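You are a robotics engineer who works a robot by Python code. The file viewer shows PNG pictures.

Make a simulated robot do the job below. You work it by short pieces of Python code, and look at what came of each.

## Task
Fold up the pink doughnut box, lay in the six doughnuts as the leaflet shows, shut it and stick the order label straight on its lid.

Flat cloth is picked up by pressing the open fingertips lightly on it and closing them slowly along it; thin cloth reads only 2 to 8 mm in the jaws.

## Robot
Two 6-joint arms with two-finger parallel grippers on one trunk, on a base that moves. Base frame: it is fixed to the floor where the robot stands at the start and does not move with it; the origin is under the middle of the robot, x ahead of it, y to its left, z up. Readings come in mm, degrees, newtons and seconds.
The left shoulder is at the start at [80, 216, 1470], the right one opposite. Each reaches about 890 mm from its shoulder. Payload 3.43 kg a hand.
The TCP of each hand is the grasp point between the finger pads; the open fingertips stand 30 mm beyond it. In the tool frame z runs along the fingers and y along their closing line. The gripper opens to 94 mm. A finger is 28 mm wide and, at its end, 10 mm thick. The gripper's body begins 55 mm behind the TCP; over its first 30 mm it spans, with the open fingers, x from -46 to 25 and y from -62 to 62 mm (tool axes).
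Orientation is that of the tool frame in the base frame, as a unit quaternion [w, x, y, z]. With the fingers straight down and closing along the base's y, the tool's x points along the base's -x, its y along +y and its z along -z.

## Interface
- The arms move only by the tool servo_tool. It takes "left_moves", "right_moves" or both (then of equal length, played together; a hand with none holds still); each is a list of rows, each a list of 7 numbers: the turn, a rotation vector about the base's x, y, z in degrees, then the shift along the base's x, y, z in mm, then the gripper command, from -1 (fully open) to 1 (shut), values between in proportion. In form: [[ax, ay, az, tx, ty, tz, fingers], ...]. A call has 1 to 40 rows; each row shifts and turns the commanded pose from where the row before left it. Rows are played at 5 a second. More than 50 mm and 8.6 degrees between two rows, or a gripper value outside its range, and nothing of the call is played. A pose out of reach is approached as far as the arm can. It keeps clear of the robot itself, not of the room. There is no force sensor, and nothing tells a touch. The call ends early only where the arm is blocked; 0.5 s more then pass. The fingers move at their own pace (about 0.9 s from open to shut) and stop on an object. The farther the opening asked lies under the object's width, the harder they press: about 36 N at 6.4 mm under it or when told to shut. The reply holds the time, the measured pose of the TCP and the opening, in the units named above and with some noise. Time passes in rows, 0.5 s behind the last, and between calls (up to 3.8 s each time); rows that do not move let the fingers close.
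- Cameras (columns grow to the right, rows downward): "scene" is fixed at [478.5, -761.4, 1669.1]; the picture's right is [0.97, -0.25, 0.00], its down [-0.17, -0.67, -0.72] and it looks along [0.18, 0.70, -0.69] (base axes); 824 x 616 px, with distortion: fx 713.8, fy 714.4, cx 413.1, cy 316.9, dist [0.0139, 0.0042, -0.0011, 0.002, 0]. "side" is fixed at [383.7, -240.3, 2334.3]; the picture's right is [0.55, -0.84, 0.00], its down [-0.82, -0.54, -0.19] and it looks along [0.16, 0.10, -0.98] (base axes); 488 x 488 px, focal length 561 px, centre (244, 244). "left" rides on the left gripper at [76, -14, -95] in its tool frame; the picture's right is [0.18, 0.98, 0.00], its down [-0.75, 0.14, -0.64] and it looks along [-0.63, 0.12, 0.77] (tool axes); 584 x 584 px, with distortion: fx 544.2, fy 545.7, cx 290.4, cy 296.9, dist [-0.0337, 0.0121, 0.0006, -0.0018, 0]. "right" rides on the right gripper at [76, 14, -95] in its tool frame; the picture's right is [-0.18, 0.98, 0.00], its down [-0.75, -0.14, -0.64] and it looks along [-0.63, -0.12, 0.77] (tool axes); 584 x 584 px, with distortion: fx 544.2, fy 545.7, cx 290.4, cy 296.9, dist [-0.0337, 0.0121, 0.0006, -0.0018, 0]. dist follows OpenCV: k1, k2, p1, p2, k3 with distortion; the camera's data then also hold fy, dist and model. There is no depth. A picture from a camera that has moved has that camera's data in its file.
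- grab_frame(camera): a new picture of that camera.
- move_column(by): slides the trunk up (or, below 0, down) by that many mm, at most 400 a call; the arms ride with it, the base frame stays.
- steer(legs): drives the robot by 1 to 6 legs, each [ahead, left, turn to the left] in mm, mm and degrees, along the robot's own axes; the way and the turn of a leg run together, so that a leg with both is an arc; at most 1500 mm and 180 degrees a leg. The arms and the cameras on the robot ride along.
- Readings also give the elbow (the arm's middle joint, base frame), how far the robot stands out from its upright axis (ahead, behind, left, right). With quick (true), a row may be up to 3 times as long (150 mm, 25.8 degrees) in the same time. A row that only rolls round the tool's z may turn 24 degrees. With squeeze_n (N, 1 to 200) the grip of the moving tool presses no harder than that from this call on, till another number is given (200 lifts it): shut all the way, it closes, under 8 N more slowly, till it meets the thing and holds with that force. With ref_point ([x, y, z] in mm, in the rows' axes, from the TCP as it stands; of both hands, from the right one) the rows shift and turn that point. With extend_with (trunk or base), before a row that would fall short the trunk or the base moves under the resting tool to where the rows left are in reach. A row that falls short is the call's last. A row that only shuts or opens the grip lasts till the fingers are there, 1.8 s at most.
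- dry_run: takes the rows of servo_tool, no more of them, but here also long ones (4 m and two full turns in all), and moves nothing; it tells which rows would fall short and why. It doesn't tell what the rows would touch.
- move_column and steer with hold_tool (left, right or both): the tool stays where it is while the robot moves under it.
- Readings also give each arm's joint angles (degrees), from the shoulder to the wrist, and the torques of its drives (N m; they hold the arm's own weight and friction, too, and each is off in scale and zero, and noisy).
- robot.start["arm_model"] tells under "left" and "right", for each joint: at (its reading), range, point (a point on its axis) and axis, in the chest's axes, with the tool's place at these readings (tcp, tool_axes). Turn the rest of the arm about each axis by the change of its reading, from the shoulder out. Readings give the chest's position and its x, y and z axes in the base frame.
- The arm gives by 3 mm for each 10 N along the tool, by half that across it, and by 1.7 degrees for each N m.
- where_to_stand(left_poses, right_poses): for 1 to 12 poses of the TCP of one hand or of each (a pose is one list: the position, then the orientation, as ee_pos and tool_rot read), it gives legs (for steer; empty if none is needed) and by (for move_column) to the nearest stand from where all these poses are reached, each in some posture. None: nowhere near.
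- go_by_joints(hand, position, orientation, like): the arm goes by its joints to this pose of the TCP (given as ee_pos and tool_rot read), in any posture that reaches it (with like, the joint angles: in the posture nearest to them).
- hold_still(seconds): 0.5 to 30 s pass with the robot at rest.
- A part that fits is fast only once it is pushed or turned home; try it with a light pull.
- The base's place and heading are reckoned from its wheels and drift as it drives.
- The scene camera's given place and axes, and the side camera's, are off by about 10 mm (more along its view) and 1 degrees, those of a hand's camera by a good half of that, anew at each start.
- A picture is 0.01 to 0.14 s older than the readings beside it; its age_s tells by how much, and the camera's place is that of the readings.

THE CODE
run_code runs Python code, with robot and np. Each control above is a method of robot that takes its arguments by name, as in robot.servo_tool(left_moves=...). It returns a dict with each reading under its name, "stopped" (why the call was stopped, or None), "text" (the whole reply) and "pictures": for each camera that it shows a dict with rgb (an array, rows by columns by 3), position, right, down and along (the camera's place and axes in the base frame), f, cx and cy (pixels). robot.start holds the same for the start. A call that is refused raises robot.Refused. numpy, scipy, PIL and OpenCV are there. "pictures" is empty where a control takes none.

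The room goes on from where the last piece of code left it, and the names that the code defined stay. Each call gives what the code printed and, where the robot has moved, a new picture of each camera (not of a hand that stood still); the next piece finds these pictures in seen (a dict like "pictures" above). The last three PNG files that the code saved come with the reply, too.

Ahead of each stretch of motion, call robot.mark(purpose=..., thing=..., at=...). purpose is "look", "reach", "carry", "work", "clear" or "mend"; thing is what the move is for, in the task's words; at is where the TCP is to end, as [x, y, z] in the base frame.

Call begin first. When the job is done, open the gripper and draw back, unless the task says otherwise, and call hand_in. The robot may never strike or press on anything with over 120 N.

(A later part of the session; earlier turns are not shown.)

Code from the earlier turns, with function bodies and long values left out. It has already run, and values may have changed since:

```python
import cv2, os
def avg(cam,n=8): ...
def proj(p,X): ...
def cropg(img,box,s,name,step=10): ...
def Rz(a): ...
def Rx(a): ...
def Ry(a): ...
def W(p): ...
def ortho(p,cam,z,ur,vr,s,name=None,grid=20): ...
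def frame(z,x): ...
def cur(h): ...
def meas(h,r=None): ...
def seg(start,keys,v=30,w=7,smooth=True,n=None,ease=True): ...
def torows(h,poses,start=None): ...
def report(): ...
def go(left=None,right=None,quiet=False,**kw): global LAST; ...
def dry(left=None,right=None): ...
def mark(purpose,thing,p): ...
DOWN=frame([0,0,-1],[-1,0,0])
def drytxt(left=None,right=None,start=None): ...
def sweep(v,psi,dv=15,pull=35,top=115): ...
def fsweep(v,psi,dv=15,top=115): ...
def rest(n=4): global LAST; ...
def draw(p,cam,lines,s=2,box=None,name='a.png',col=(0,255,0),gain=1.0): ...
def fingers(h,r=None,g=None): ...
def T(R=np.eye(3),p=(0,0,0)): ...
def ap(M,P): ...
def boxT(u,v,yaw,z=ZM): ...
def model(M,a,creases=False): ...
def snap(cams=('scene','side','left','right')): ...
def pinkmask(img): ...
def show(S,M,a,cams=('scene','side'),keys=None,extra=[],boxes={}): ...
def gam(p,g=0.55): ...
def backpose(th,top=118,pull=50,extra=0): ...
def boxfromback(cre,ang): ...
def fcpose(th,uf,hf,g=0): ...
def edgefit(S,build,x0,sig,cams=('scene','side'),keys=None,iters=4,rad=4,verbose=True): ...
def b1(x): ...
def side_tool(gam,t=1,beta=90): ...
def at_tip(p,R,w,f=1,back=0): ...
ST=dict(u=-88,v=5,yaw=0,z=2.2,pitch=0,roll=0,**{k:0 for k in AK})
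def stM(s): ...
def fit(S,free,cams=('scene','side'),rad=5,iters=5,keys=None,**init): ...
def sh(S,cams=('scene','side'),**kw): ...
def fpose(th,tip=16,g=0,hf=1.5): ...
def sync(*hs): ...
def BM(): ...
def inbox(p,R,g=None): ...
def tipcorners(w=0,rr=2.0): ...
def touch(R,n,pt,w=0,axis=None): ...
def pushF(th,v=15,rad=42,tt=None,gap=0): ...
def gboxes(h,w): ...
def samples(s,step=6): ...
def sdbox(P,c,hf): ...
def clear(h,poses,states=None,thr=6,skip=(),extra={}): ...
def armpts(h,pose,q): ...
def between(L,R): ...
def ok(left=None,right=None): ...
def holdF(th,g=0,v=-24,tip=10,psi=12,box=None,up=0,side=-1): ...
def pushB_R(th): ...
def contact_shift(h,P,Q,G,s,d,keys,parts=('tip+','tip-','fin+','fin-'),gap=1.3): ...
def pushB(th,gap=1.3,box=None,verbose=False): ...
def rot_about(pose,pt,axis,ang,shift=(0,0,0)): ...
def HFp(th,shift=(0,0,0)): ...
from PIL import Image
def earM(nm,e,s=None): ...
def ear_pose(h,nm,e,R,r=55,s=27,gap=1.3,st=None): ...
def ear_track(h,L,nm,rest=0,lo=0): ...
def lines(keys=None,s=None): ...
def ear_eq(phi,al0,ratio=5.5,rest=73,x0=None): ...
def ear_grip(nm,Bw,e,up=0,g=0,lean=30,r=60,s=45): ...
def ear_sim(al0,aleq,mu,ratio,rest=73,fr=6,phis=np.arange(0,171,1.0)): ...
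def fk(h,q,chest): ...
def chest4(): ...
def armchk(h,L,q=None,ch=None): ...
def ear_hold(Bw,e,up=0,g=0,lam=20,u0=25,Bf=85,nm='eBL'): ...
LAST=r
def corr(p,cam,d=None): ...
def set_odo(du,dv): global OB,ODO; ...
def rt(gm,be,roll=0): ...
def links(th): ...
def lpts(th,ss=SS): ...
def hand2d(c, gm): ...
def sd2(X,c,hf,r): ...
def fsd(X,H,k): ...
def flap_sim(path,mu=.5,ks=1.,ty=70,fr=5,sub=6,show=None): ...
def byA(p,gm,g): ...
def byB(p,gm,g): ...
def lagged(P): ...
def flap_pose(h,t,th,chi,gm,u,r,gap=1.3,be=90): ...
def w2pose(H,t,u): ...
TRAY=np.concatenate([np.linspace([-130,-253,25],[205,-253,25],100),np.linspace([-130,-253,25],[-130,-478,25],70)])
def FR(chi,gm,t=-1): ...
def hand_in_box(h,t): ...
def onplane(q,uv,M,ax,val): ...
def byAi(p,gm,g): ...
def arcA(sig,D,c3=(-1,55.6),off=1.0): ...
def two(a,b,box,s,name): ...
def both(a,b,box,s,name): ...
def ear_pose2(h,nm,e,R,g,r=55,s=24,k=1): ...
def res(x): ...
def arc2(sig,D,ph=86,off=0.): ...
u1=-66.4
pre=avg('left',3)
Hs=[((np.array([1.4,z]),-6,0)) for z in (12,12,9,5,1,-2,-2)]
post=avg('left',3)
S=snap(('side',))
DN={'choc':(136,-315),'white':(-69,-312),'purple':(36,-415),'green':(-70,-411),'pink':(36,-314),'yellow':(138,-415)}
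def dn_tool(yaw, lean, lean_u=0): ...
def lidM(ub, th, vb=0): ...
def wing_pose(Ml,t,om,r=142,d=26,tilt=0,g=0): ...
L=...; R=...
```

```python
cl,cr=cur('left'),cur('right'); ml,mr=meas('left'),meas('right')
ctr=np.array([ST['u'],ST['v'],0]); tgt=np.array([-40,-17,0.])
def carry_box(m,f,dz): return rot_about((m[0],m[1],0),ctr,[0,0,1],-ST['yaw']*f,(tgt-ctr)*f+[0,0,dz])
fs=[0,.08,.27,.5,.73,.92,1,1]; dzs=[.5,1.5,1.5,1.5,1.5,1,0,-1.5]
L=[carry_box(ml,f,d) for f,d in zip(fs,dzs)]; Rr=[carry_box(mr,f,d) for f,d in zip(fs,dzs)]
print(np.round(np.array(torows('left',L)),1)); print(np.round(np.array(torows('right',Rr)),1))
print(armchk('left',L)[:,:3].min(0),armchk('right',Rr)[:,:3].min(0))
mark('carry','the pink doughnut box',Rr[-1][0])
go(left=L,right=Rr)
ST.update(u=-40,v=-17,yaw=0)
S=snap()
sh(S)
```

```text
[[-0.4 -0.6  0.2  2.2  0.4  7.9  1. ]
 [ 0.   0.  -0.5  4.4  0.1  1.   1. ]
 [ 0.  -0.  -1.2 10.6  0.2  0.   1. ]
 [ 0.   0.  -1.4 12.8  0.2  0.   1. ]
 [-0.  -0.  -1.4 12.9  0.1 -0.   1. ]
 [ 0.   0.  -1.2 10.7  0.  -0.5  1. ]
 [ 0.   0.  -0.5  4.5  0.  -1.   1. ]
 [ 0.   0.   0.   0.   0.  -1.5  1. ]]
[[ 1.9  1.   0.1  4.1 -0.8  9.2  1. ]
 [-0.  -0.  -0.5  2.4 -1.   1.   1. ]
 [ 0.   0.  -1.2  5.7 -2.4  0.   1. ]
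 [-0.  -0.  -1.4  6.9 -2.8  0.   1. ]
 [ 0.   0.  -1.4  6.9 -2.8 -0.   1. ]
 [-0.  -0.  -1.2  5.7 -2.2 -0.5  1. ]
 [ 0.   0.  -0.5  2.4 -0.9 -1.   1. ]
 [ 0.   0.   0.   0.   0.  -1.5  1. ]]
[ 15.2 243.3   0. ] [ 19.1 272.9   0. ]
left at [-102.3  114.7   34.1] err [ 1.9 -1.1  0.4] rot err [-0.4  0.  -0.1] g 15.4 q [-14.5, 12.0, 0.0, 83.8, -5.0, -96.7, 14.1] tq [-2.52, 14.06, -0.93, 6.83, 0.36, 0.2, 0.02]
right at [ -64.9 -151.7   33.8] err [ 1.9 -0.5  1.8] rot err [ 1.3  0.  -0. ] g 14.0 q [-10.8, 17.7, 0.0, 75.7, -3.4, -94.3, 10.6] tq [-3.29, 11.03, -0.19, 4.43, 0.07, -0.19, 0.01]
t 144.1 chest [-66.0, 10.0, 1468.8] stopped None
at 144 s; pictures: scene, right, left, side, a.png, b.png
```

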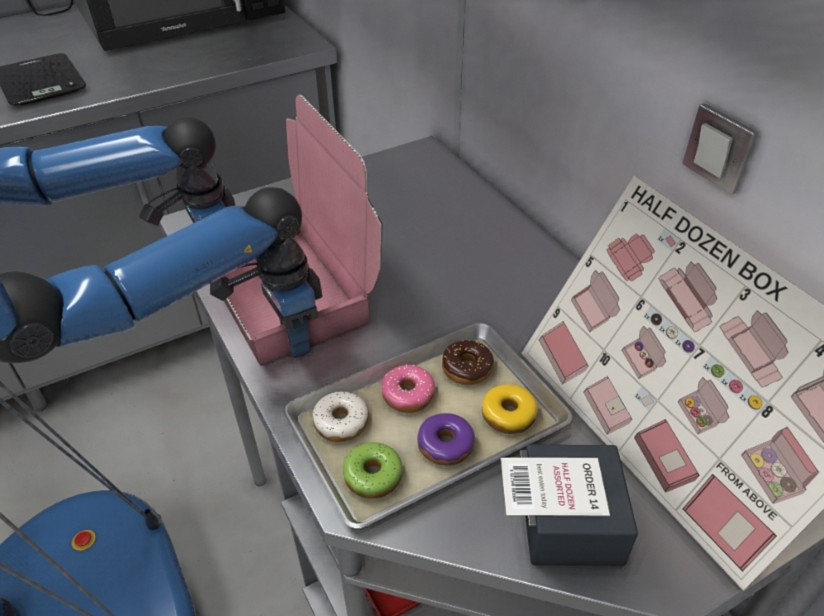

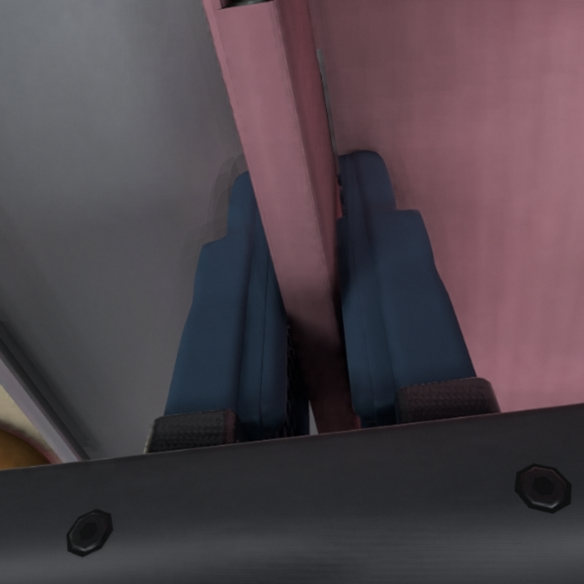

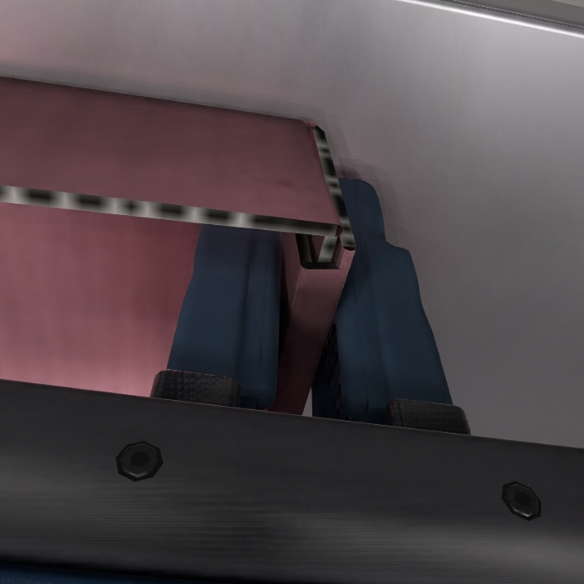

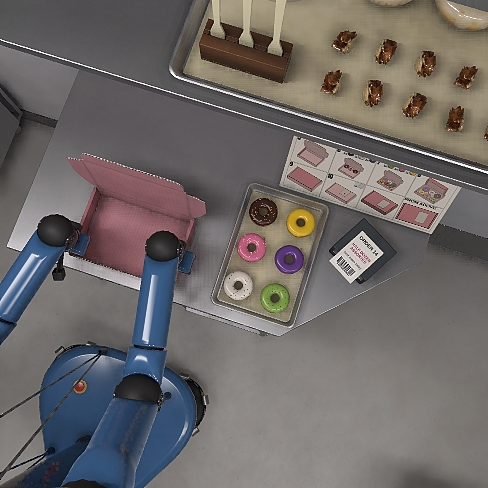

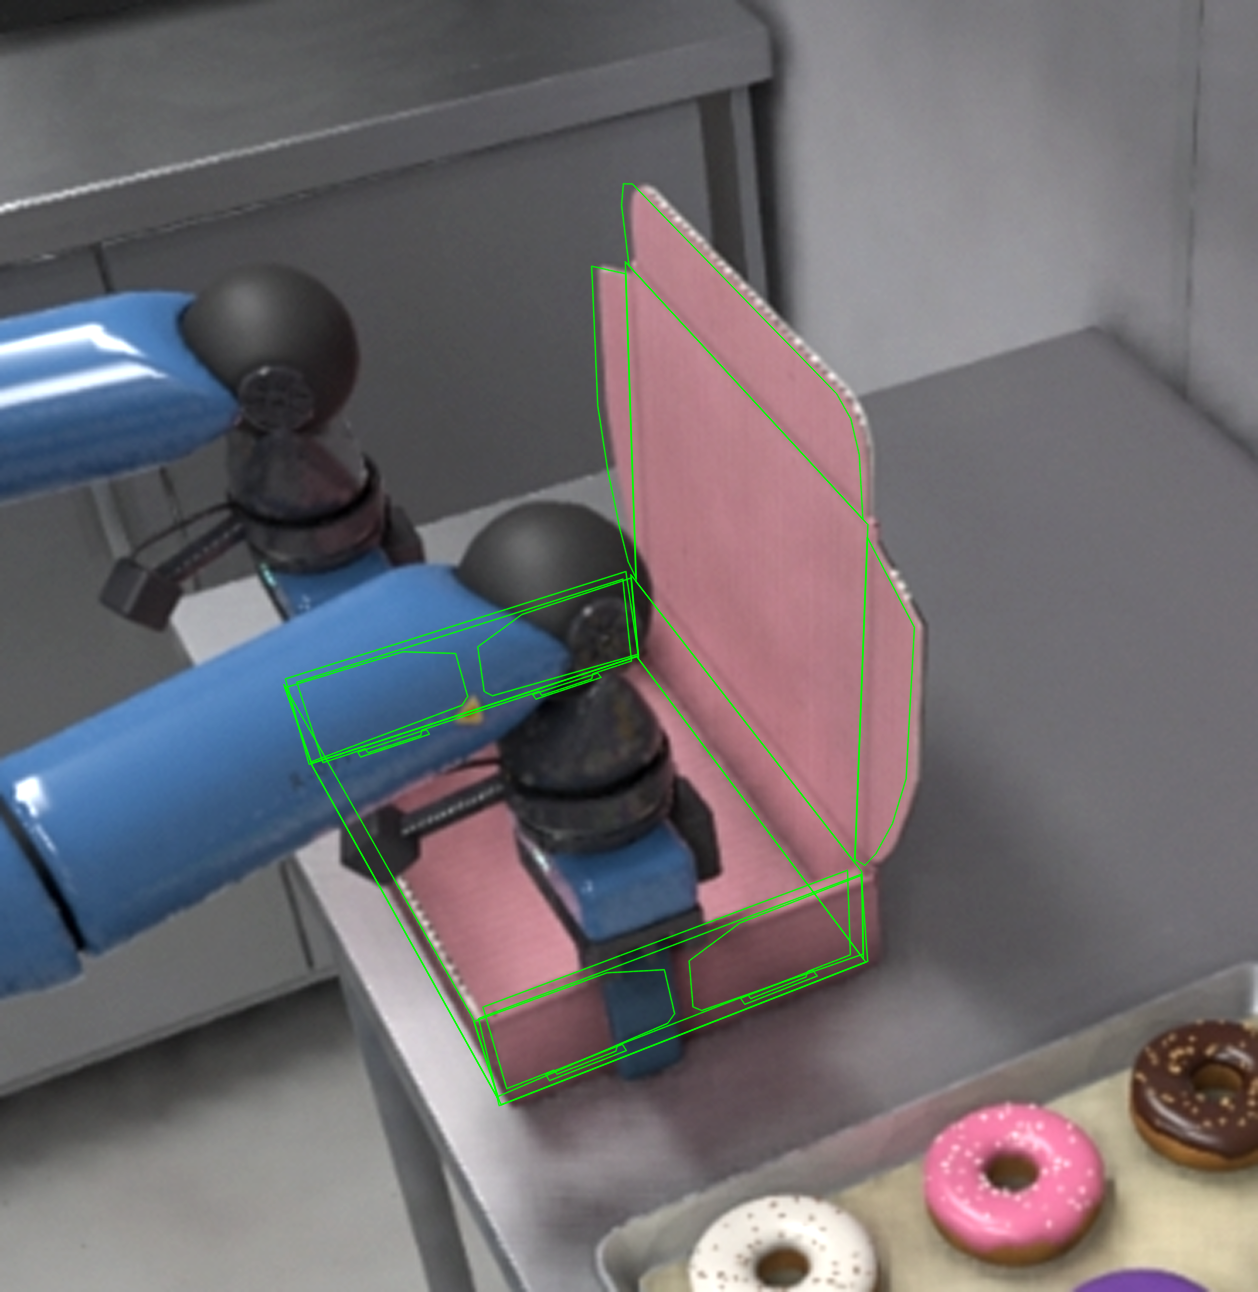

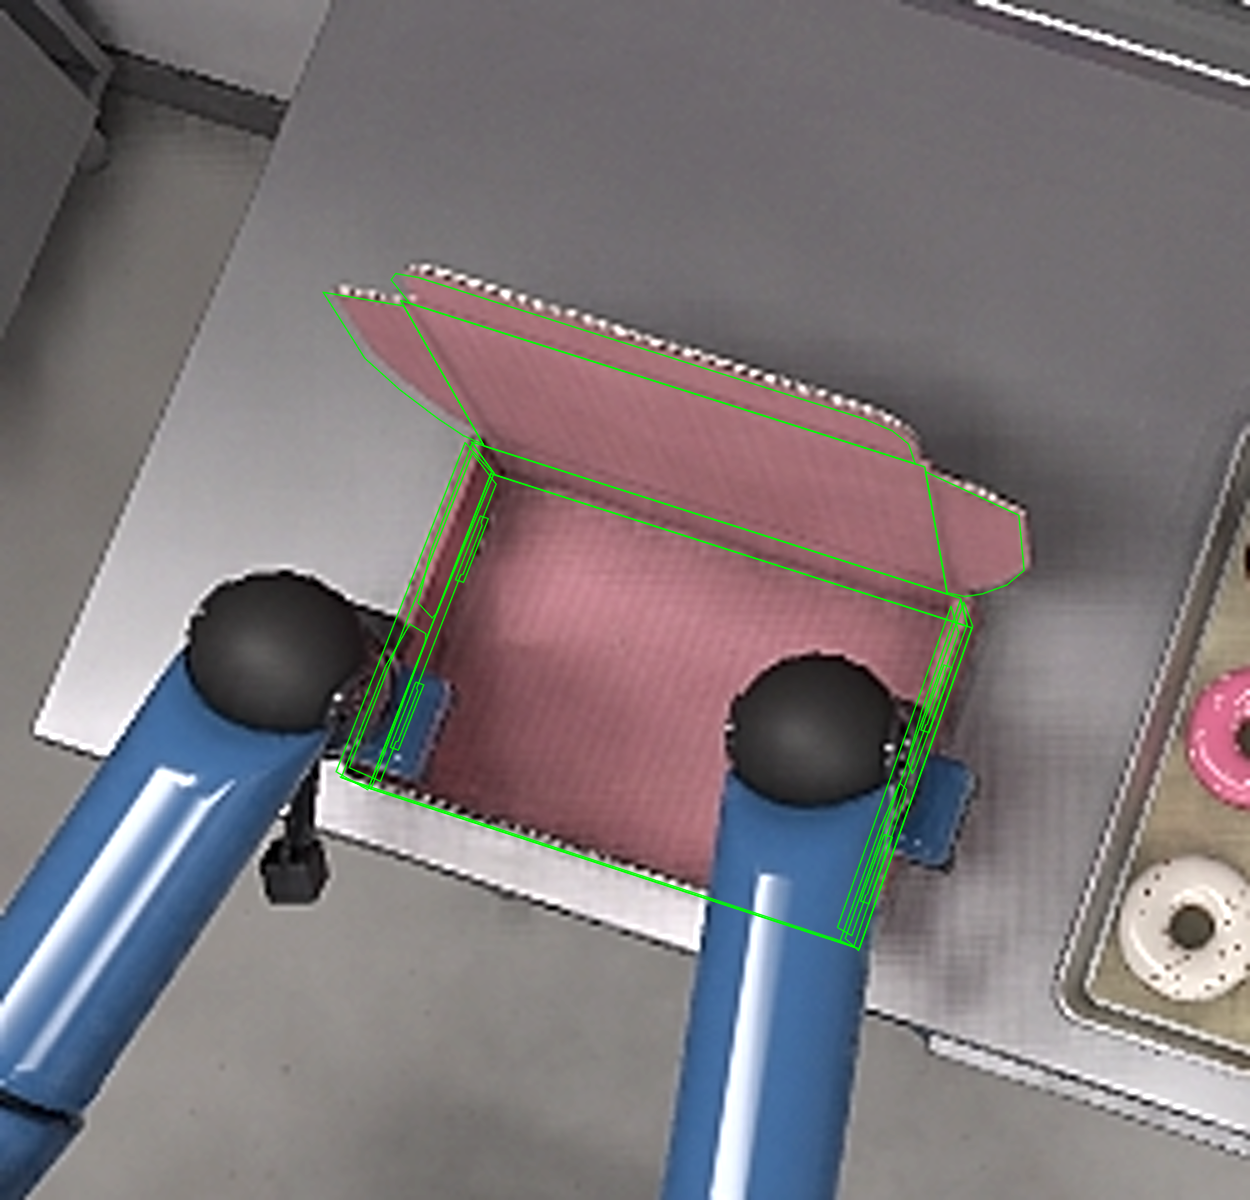

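```python
fit(S,'u v yaw B lid',keys=['lid','tuck','wR','wL','sR','base'],u=-37.5,v=-18.5)
preL,preR=avg('left',2),avg('right',2)
def up(h,dz,g): 
    c=cur(h); return (c[0]+[0,0,dz],c[1],g)
mark('clear','side walls of the box',cur('right')[0]+[0,0,4])
go(left=[up('left',1,23),up('left',2,23),up('left',4,23)],right=[up('right',1.5,23),up('right',2.5,23),up('right',4.5,23)],squeeze_n=200)
hand_in_box('left',1); hand_in_box('right',-1)
pL,pR=avg('left',3),avg('right',3)
two(preL,pL,(200,100,400,420),2.9,'a.png'); two(preR,pR,(190,0,390,320),2.9,'b.png')
S=snap(('scene','side')); cropg(gam(S['side'])['rgb'],(40,140,220,310),5,'c.png')
```

```text
fit [-36.1, -19.1, -0.1, 87.0, -2.4] sd [1.0, 0.3, 0.1, 1.0, 1.1] n 190 med 0.22
{'u': -36.1, 'v': -19.1, 'yaw': -0.1, 'B': 87.0, 'lid': -2.4}
left at [-104.5  112.5   39.8] err [-0.3 -3.3  2.1] rot err [-0.1 -0.3 -0. ] g 23.3 q [-14.9, 11.5, 0.0, 85.4, -5.5, -97.6, 14.4] tq [0.22, 13.07, -1.03, 5.88, -0.16, -0.01, -0.14]
right at [ -68.2 -153.    36.9] err [-1.3 -1.8  0.4] rot err [ 0.3  0.  -0.1] g 23.0 q [-11.2, 17.2, 0.0, 77.1, -4.5, -95.5, 10.9] tq [-1.22, 13.97, -0.69, 5.46, 0.0, 0.12, 0.13]
t 145.9 chest [-65.5, 10.0, 1468.8] stopped None
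u -68.3 gm -5.3 g 23.3 A outer [-22.2   7.9] A inner [-12.3   8.8] B inner [10.9 11. ] yaw off 0.3
u -32.0 gm -4.6 g 23.0 A outer [-20.1   5.3] A inner [-10.1   6.1] B inner [12.8  7.9] yaw off -0.1
at 146 s; pictures: scene, right, left, side, a.png, b.png, c.png
```

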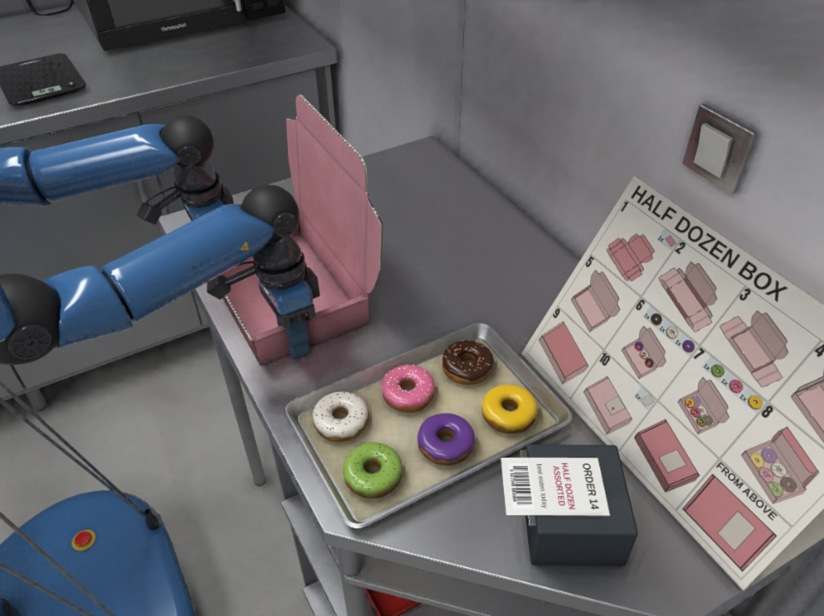

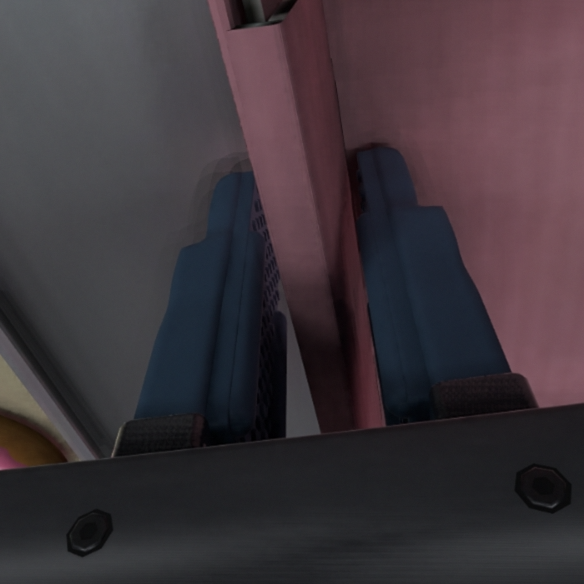

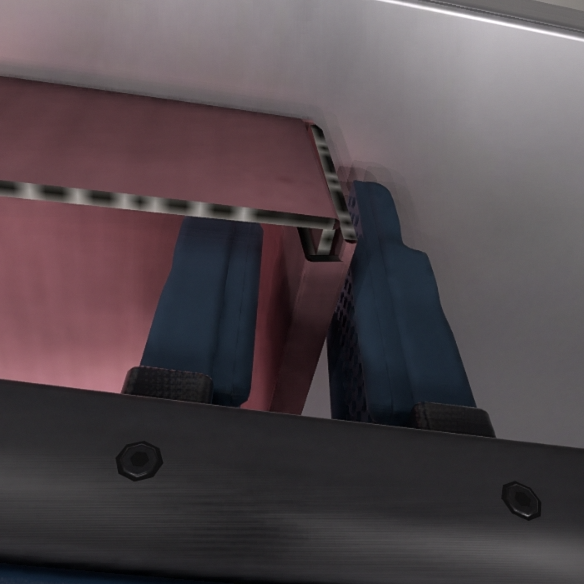

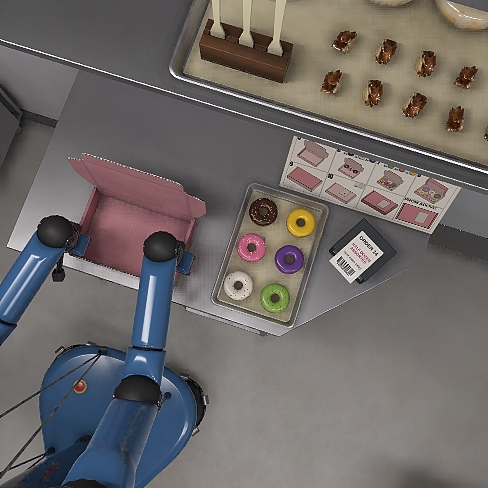

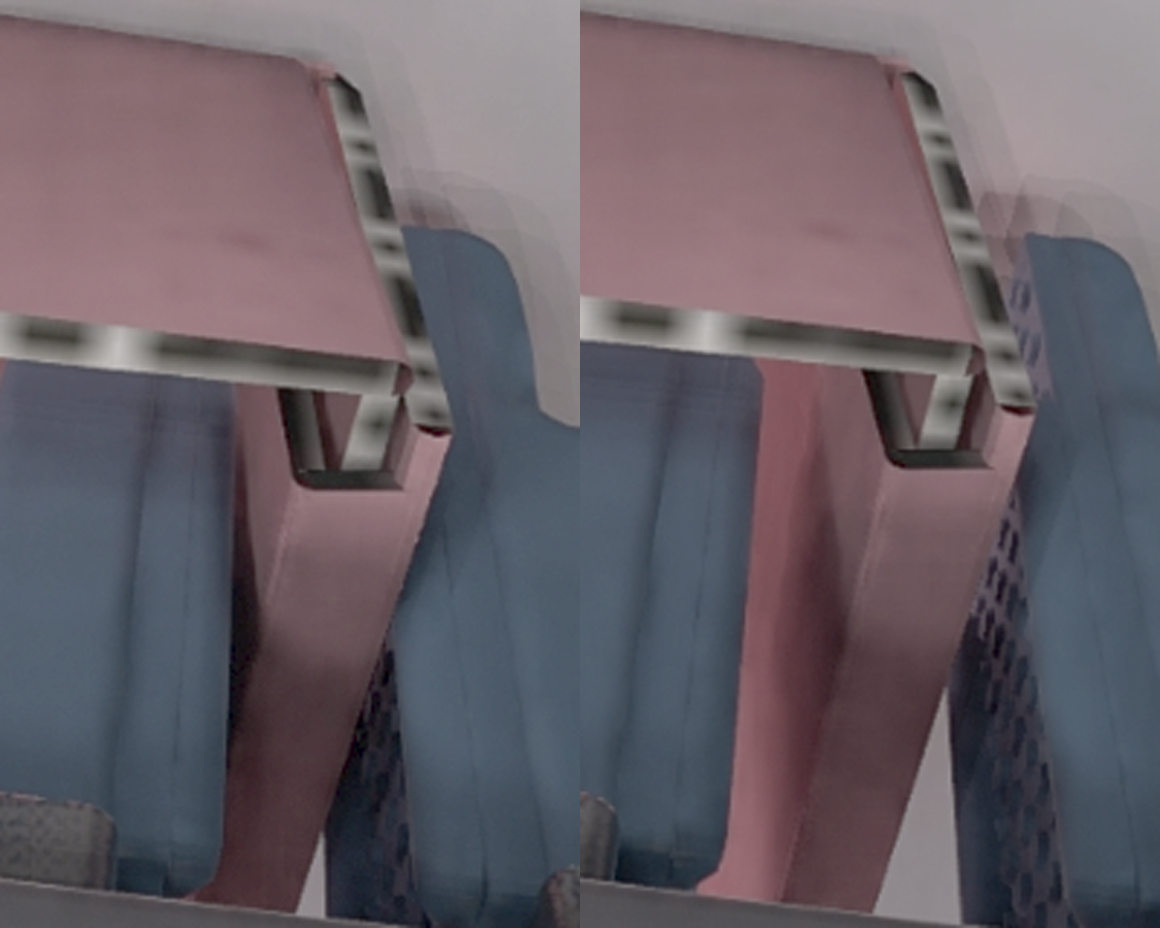

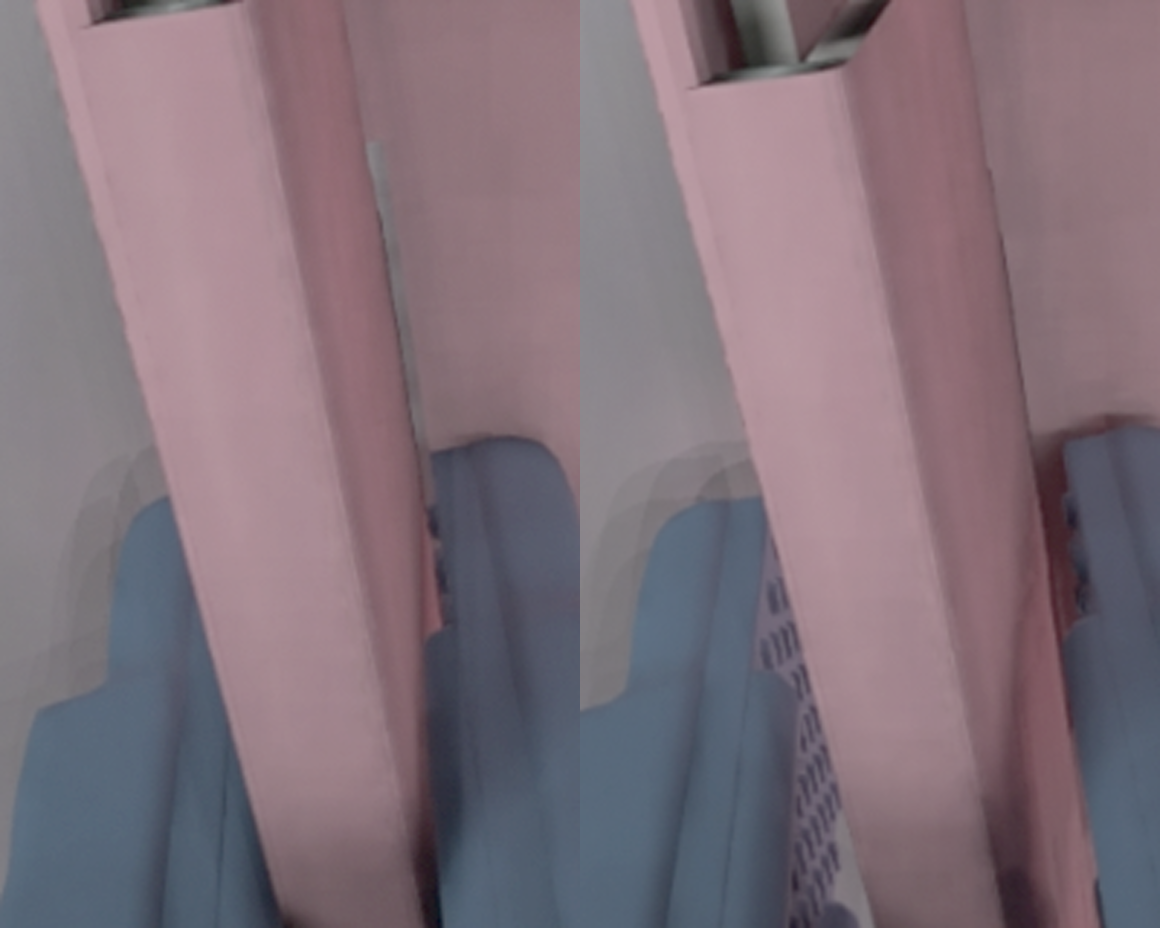

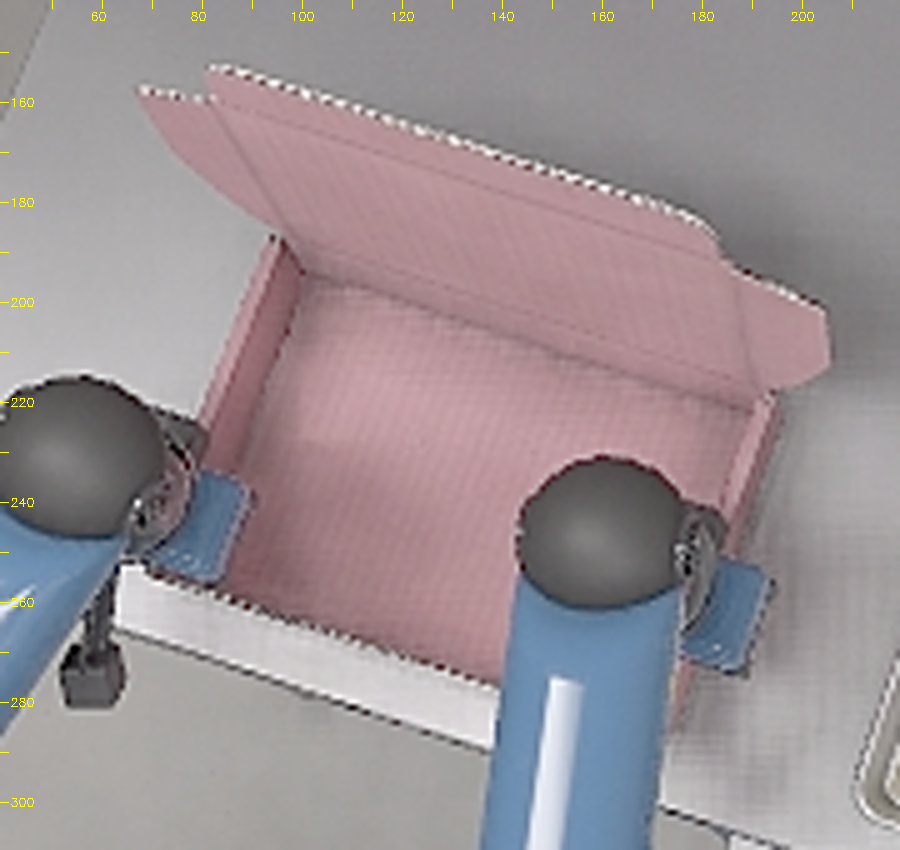

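```python
ST.update(v=-18.7,sL=90,pL=90,iL=90,F=86)
def spine_path(h,t,u0):
    c=cur(h)
    k1=w2pose((np.array([0.,40.]),-6,26),t,u0); k2=w2pose((np.array([-1.,64.]),-8,26),t,u0*.8+-20*.2)
    k3=w2pose((np.array([-3.5,68.]),-10,0),t,-20); k4=w2pose((np.array([-4.,58.]),-10,0),t,-20); k5=w2pose((np.array([-4.,43.]),-10,0),t,-20)
    A=seg(c,[k1,k2],v=20,n=4); A=[(p,R,26) for p,R,g in A[:-1]]+[(A[-1][0],A[-1][1],0)]
    A+=seg(A[-1],[k3],n=2)+seg(k3,[k4],n=1)+seg(k4,[k5],n=3,ease=False)
    return A
L=spine_path('left',1,-67); Rr=spine_path('right',-1,-32)
print(np.round(np.array(torows('left',L)),1)); print(armchk('left',L)[:,:3].min(0),armchk('right',Rr)[:,:3].min(0)); between(L,Rr)
clear('left',L,None,5,[],{}); clear('right',Rr,None,5,[],{})
```

```text
[[  0.1   0.2  -0.1   0.4  -0.8  11.    0.4]
 [  0.3   0.4  -0.2   1.4  -1.3  20.    0.4]
 [  1.4   0.4  -0.    6.2   0.   19.    0.4]
 [  0.5   0.1  -0.    3.6   0.4   6.    1. ]
 [  1.    0.3  -0.   18.6   3.2   1.9   1. ]
 [  1.    0.3   0.   18.6   3.2   1.9   1. ]
 [ -0.    0.    0.    0.1  -0.5 -10.    1. ]
 [  0.    0.    0.    0.    0.   -5.    1. ]
 [  0.    0.    0.    0.    0.   -5.    1. ]
 [  0.    0.    0.    0.    0.   -5.    1. ]]
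[  7.6 264.5   0. ] [  9.5 287.9   0. ]
between hands (88, 6)
left near: {('tip+', 'sL'): (-4.9, 8), ('tip-', 'sL'): (4.0, 9), ('tip+', 'iL'): (-0.7, 9), ('tip-', 'iL'): (-1.1, 9), ('tip+', 'eFL'): (-2.9, 9), ('tip-', 'eFL'): (1.5, 8)}
right near: {('tip+', 'sR'): (4.0, 9), ('tip-', 'sR'): (-4.9, 8), ('tip+', 'iR'): (-1.1, 9), ('tip-', 'iR'): (-0.7, 9), ('tip+', 'eFR'): (1.5, 8), ('tip-', 'eFR'): (-2.9, 9)}
at 146 s; pictures: none, as the robot has not moved
```

```python
def spine_path2(h,t,u0):
    A=spine_path(h,t,u0); return A[:6]+seg(A[5],[A[6]],n=2,ease=False)+A[7:]
L=spine_path2('left',1,-67); Rr=spine_path2('right',-1,-32)
mark('work','side walls of the box: press the tabs home',Rr[-1][0]+[0,0,13])
go(left=L,right=Rr)
hand_in_box('left',1); hand_in_box('right',-1)
pL,pR=avg('left',2),avg('right',2)
Image.fromarray(np.hstack([gam(pL)['rgb'],gam(pR)['rgb']])).save('a.png')
```

```text
left at [-55.9 105.4  84.2] err [ 0.  -1.7 11.7] rot err [ 0.1 -0.4  0.3] g 0.0 q [-16.2, 21.6, 0.0, 78.1, -10.0, -102.2, 14.4] tq [-1.16, 5.75, -0.95, -0.38, 0.75, -0.1, -0.02]
right at [ -58.6 -145.2   85.7] err [-2.3 -0.8 13.2] rot err [-0.  -0.4  0. ] g 0.0 q [-14.2, 20.6, 0.0, 79.7, -10.0, -102.4, 12.2] tq [-1.38, 4.49, -0.27, -1.26, 0.74, 0.4, 0.14]
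t 148.4 chest [-72.2, 9.7, 1470.4] stopped None
u -19.8 gm -10.1 g 0.0 A outer [-15.5  52.9] A inner [-5.6 54.7] B inner [-5.6 54.7] yaw off 0.3
u -22.1 gm -10.0 g 0.0 A outer [-13.1  54.4] A inner [-3.2 56.2] B inner [-3.2 56.2] yaw off 0.0
at 148 s; pictures: scene, right, left, side, a.png
```

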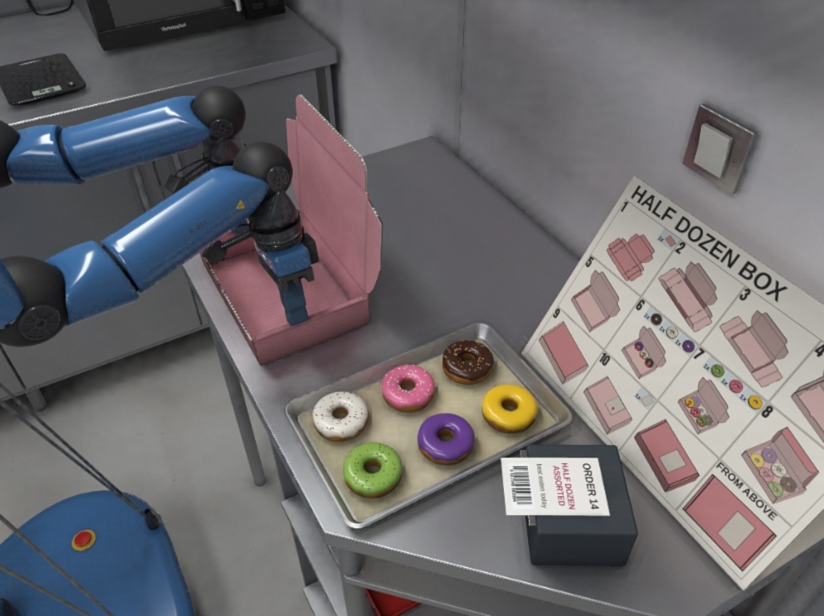

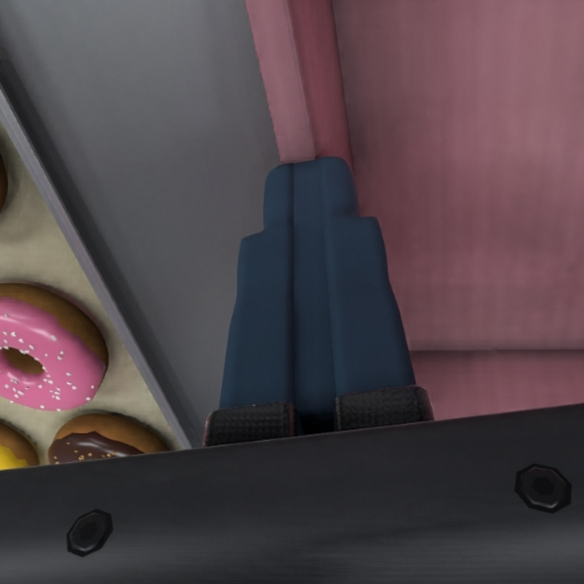

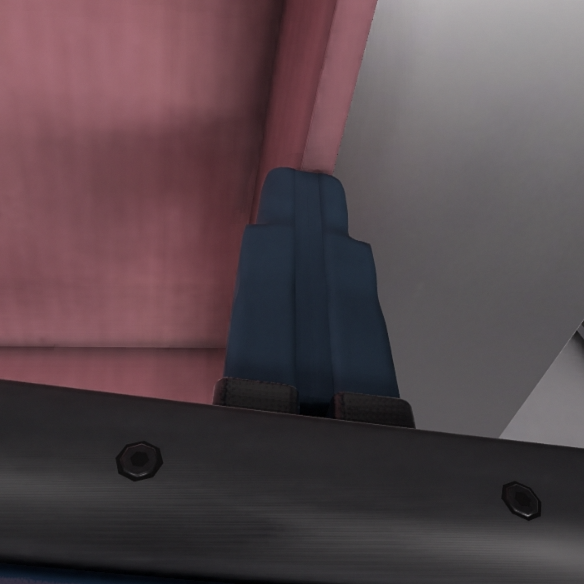

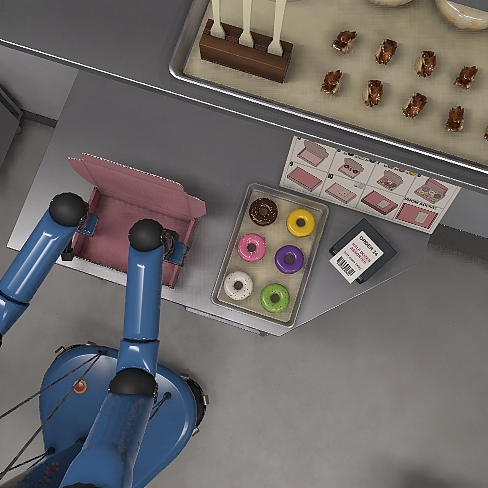

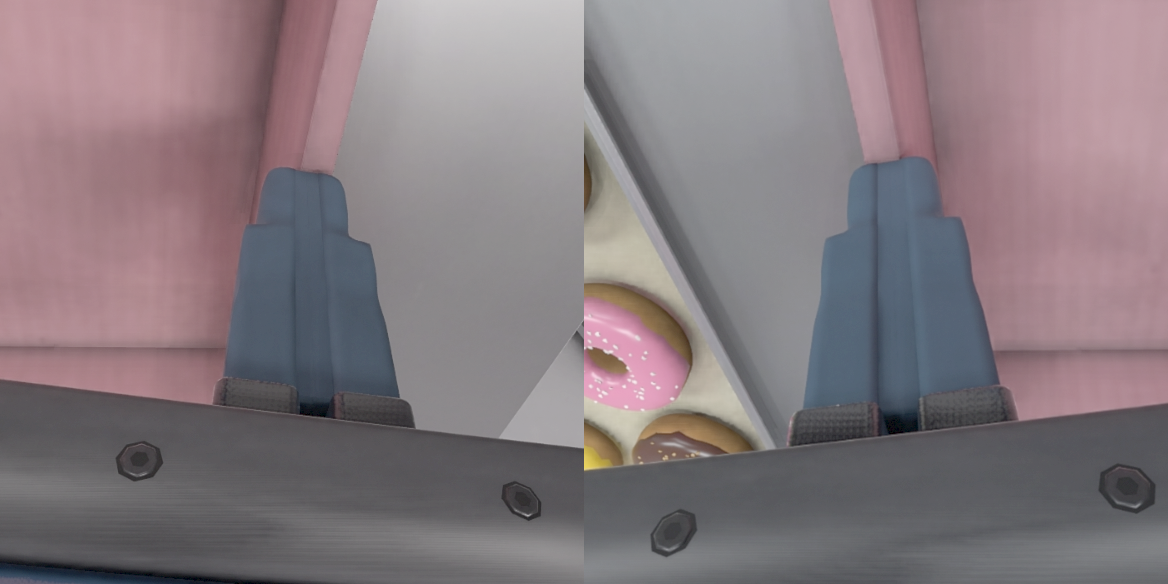

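```python
Ps,Pd=avg('scene',4),avg('side',4)
def torus_sil(q,c,Rm_,r,n=48,rz=None):
    rz=rz or r
    a=np.linspace(0,2*np.pi,n,endpoint=False); b=np.linspace(0,2*np.pi,24,endpoint=False); A_,B_=np.meshgrid(a,b)
    X=np.c_[((Rm_+r*np.cos(B_))*np.cos(A_)).ravel(),((Rm_+r*np.cos(B_))*np.sin(A_)).ravel(),(rz*np.sin(B_)).ravel()]+c
    uv=proj(q,W(X)); return cv2.convexHull(uv.astype(np.float32))[:,0]
def show_dn(p,cam,D,box,s,name,Rm_=24.5,r=13,rz=None):
    q=corr(p,cam); im=draw(p,cam,[],s=s,box=box,name=None)
    for k,c in D.items():
        h=(torus_sil(q,np.array(c,float),Rm_,r,rz=rz)+.5-box[:2])*s
        cv2.polylines(im,[np.round(h*8).astype(np.int32)],True,(0,255,255),1,cv2.LINE_AA,3)
    Image.fromarray(im).save(name)
D3={k:(u,v,14.5) for k,(u,v) in DN.items()}
show_dn(Ps,'scene',D3,(290,320,570,520),4.4,'a.png'); show_dn(Pd,'side',D3,(205,180,330,330),8,'b.png')
show_dn(gam(pR),'right',D3,(0,150,220,480),3.4,'c.png')
```

```text
at 148 s; pictures: a.png, b.png, c.png
```

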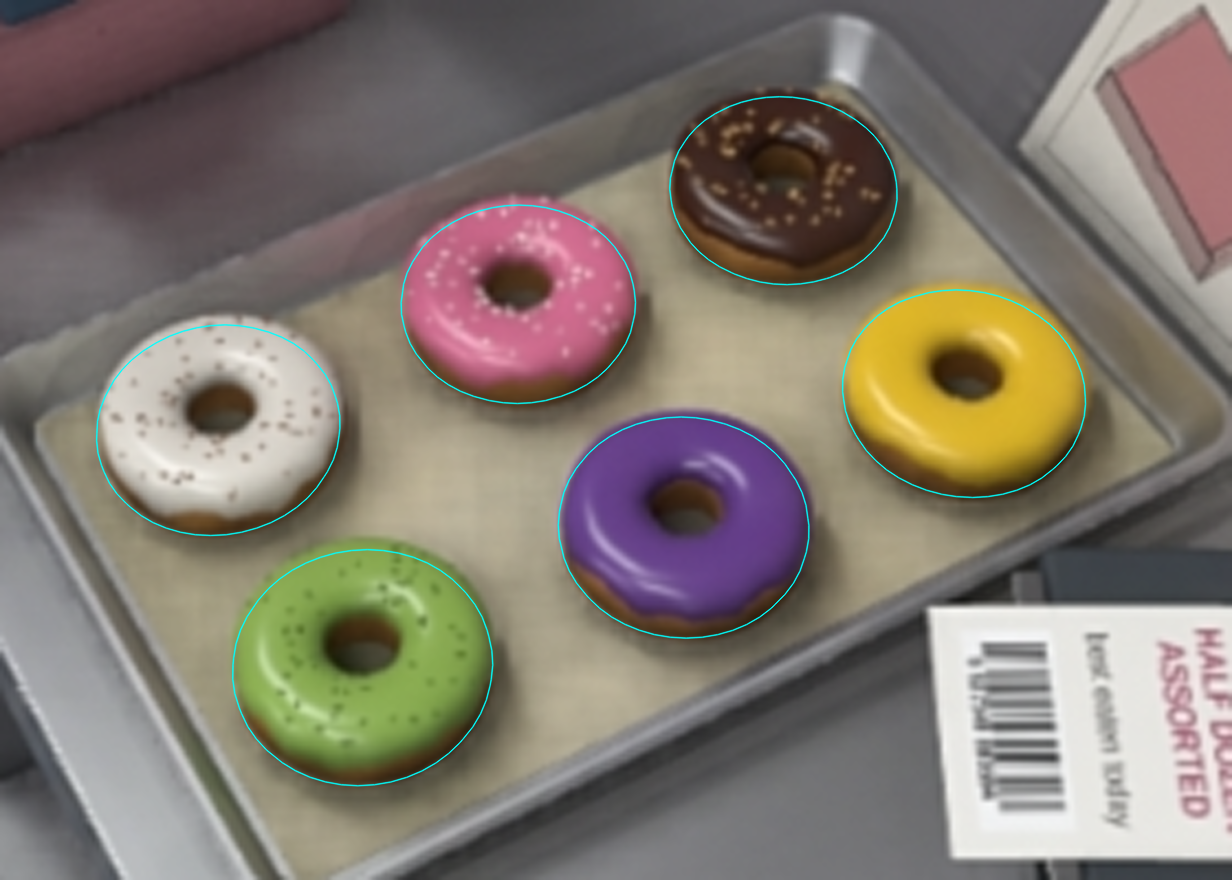

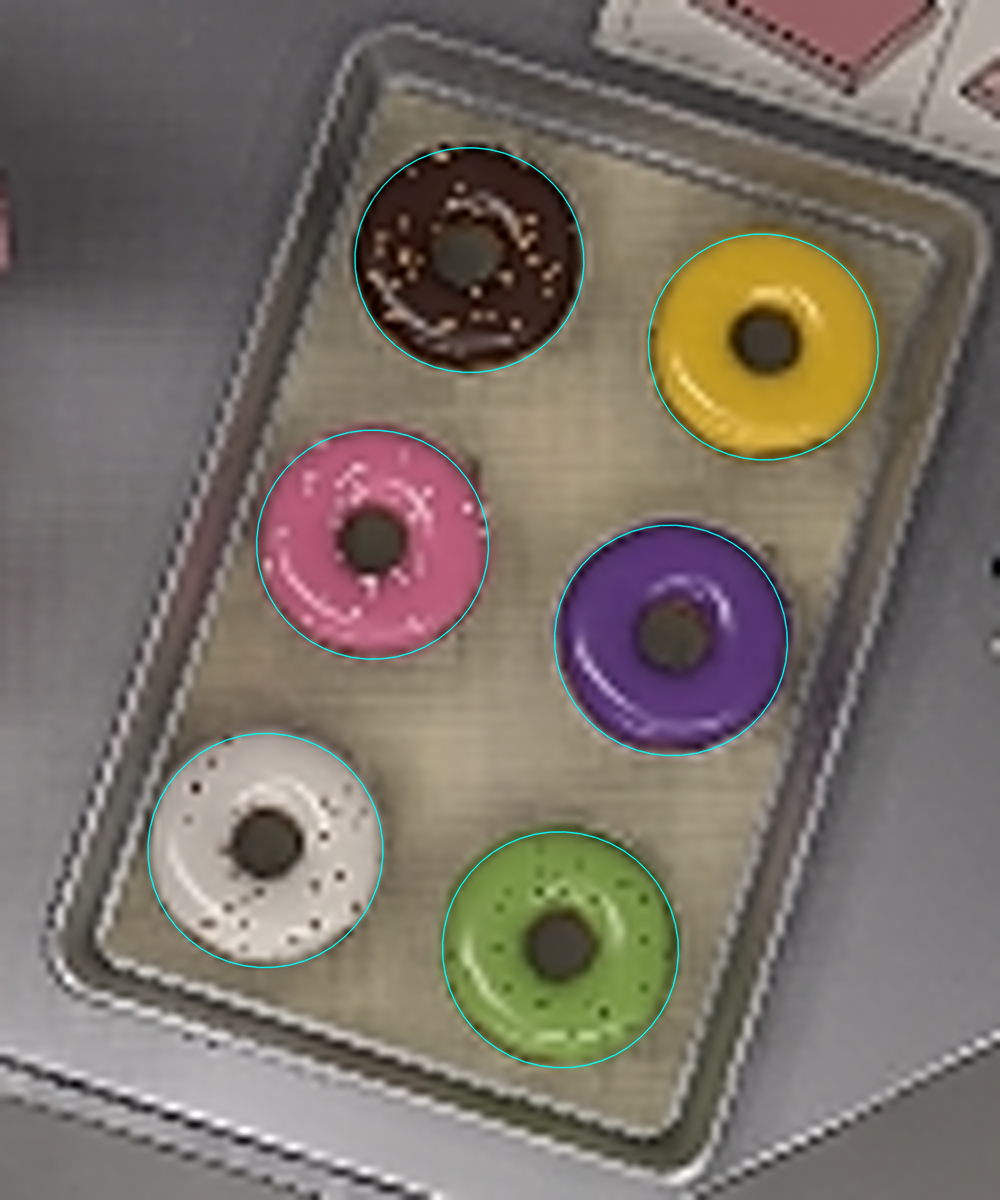

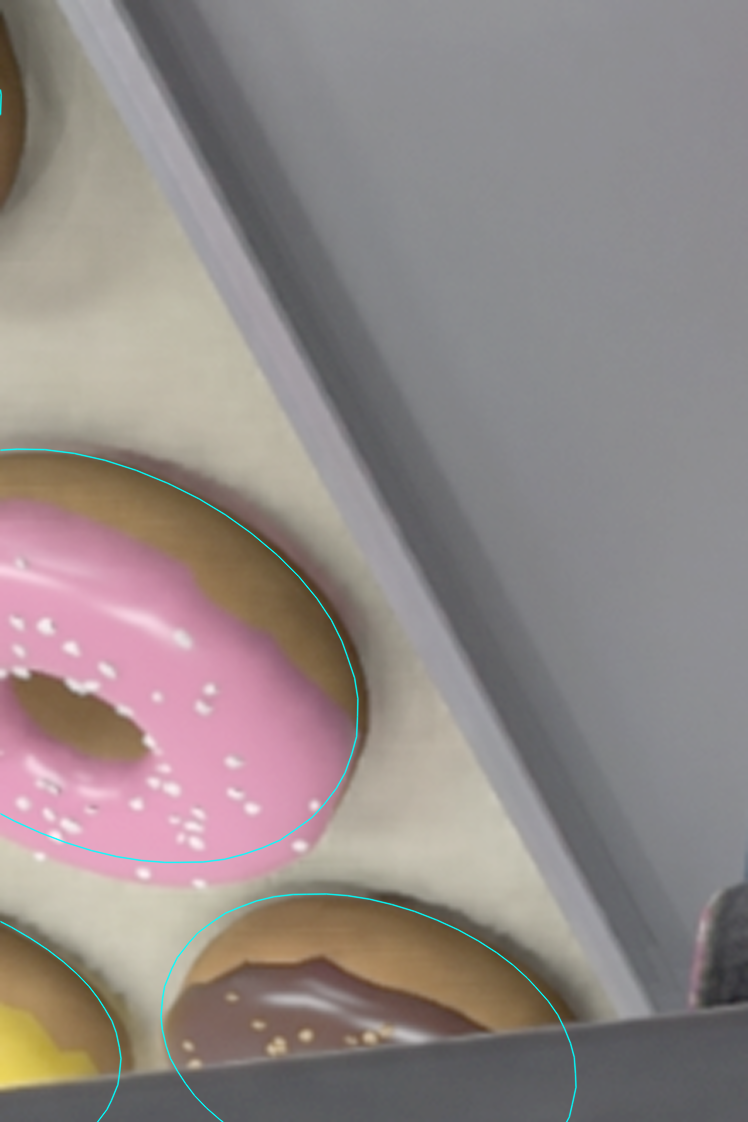

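```python
a=ortho(gam(Pd,.8),'side',2,(-150,225),(-500,-235),2.6); b=ortho(gam(Pd,.8),'side',24,(-150,225),(-500,-235),2.6)
Image.fromarray(np.hstack([a,b])).save('a.png')
a=ortho(gam(Ps,.8),'scene',2,(-150,225),(-500,-235),2.6); b=ortho(gam(Ps,.8),'scene',24,(-150,225),(-500,-235),2.6)
Image.fromarray(np.hstack([a,b])).save('b.png')
print(np.array(TRAY).shape if not isinstance(TRAY,dict) else {k:v.shape for k,v in TRAY.items()})
```

```text
(170, 3)
at 148 s; pictures: a.png, b.png
```

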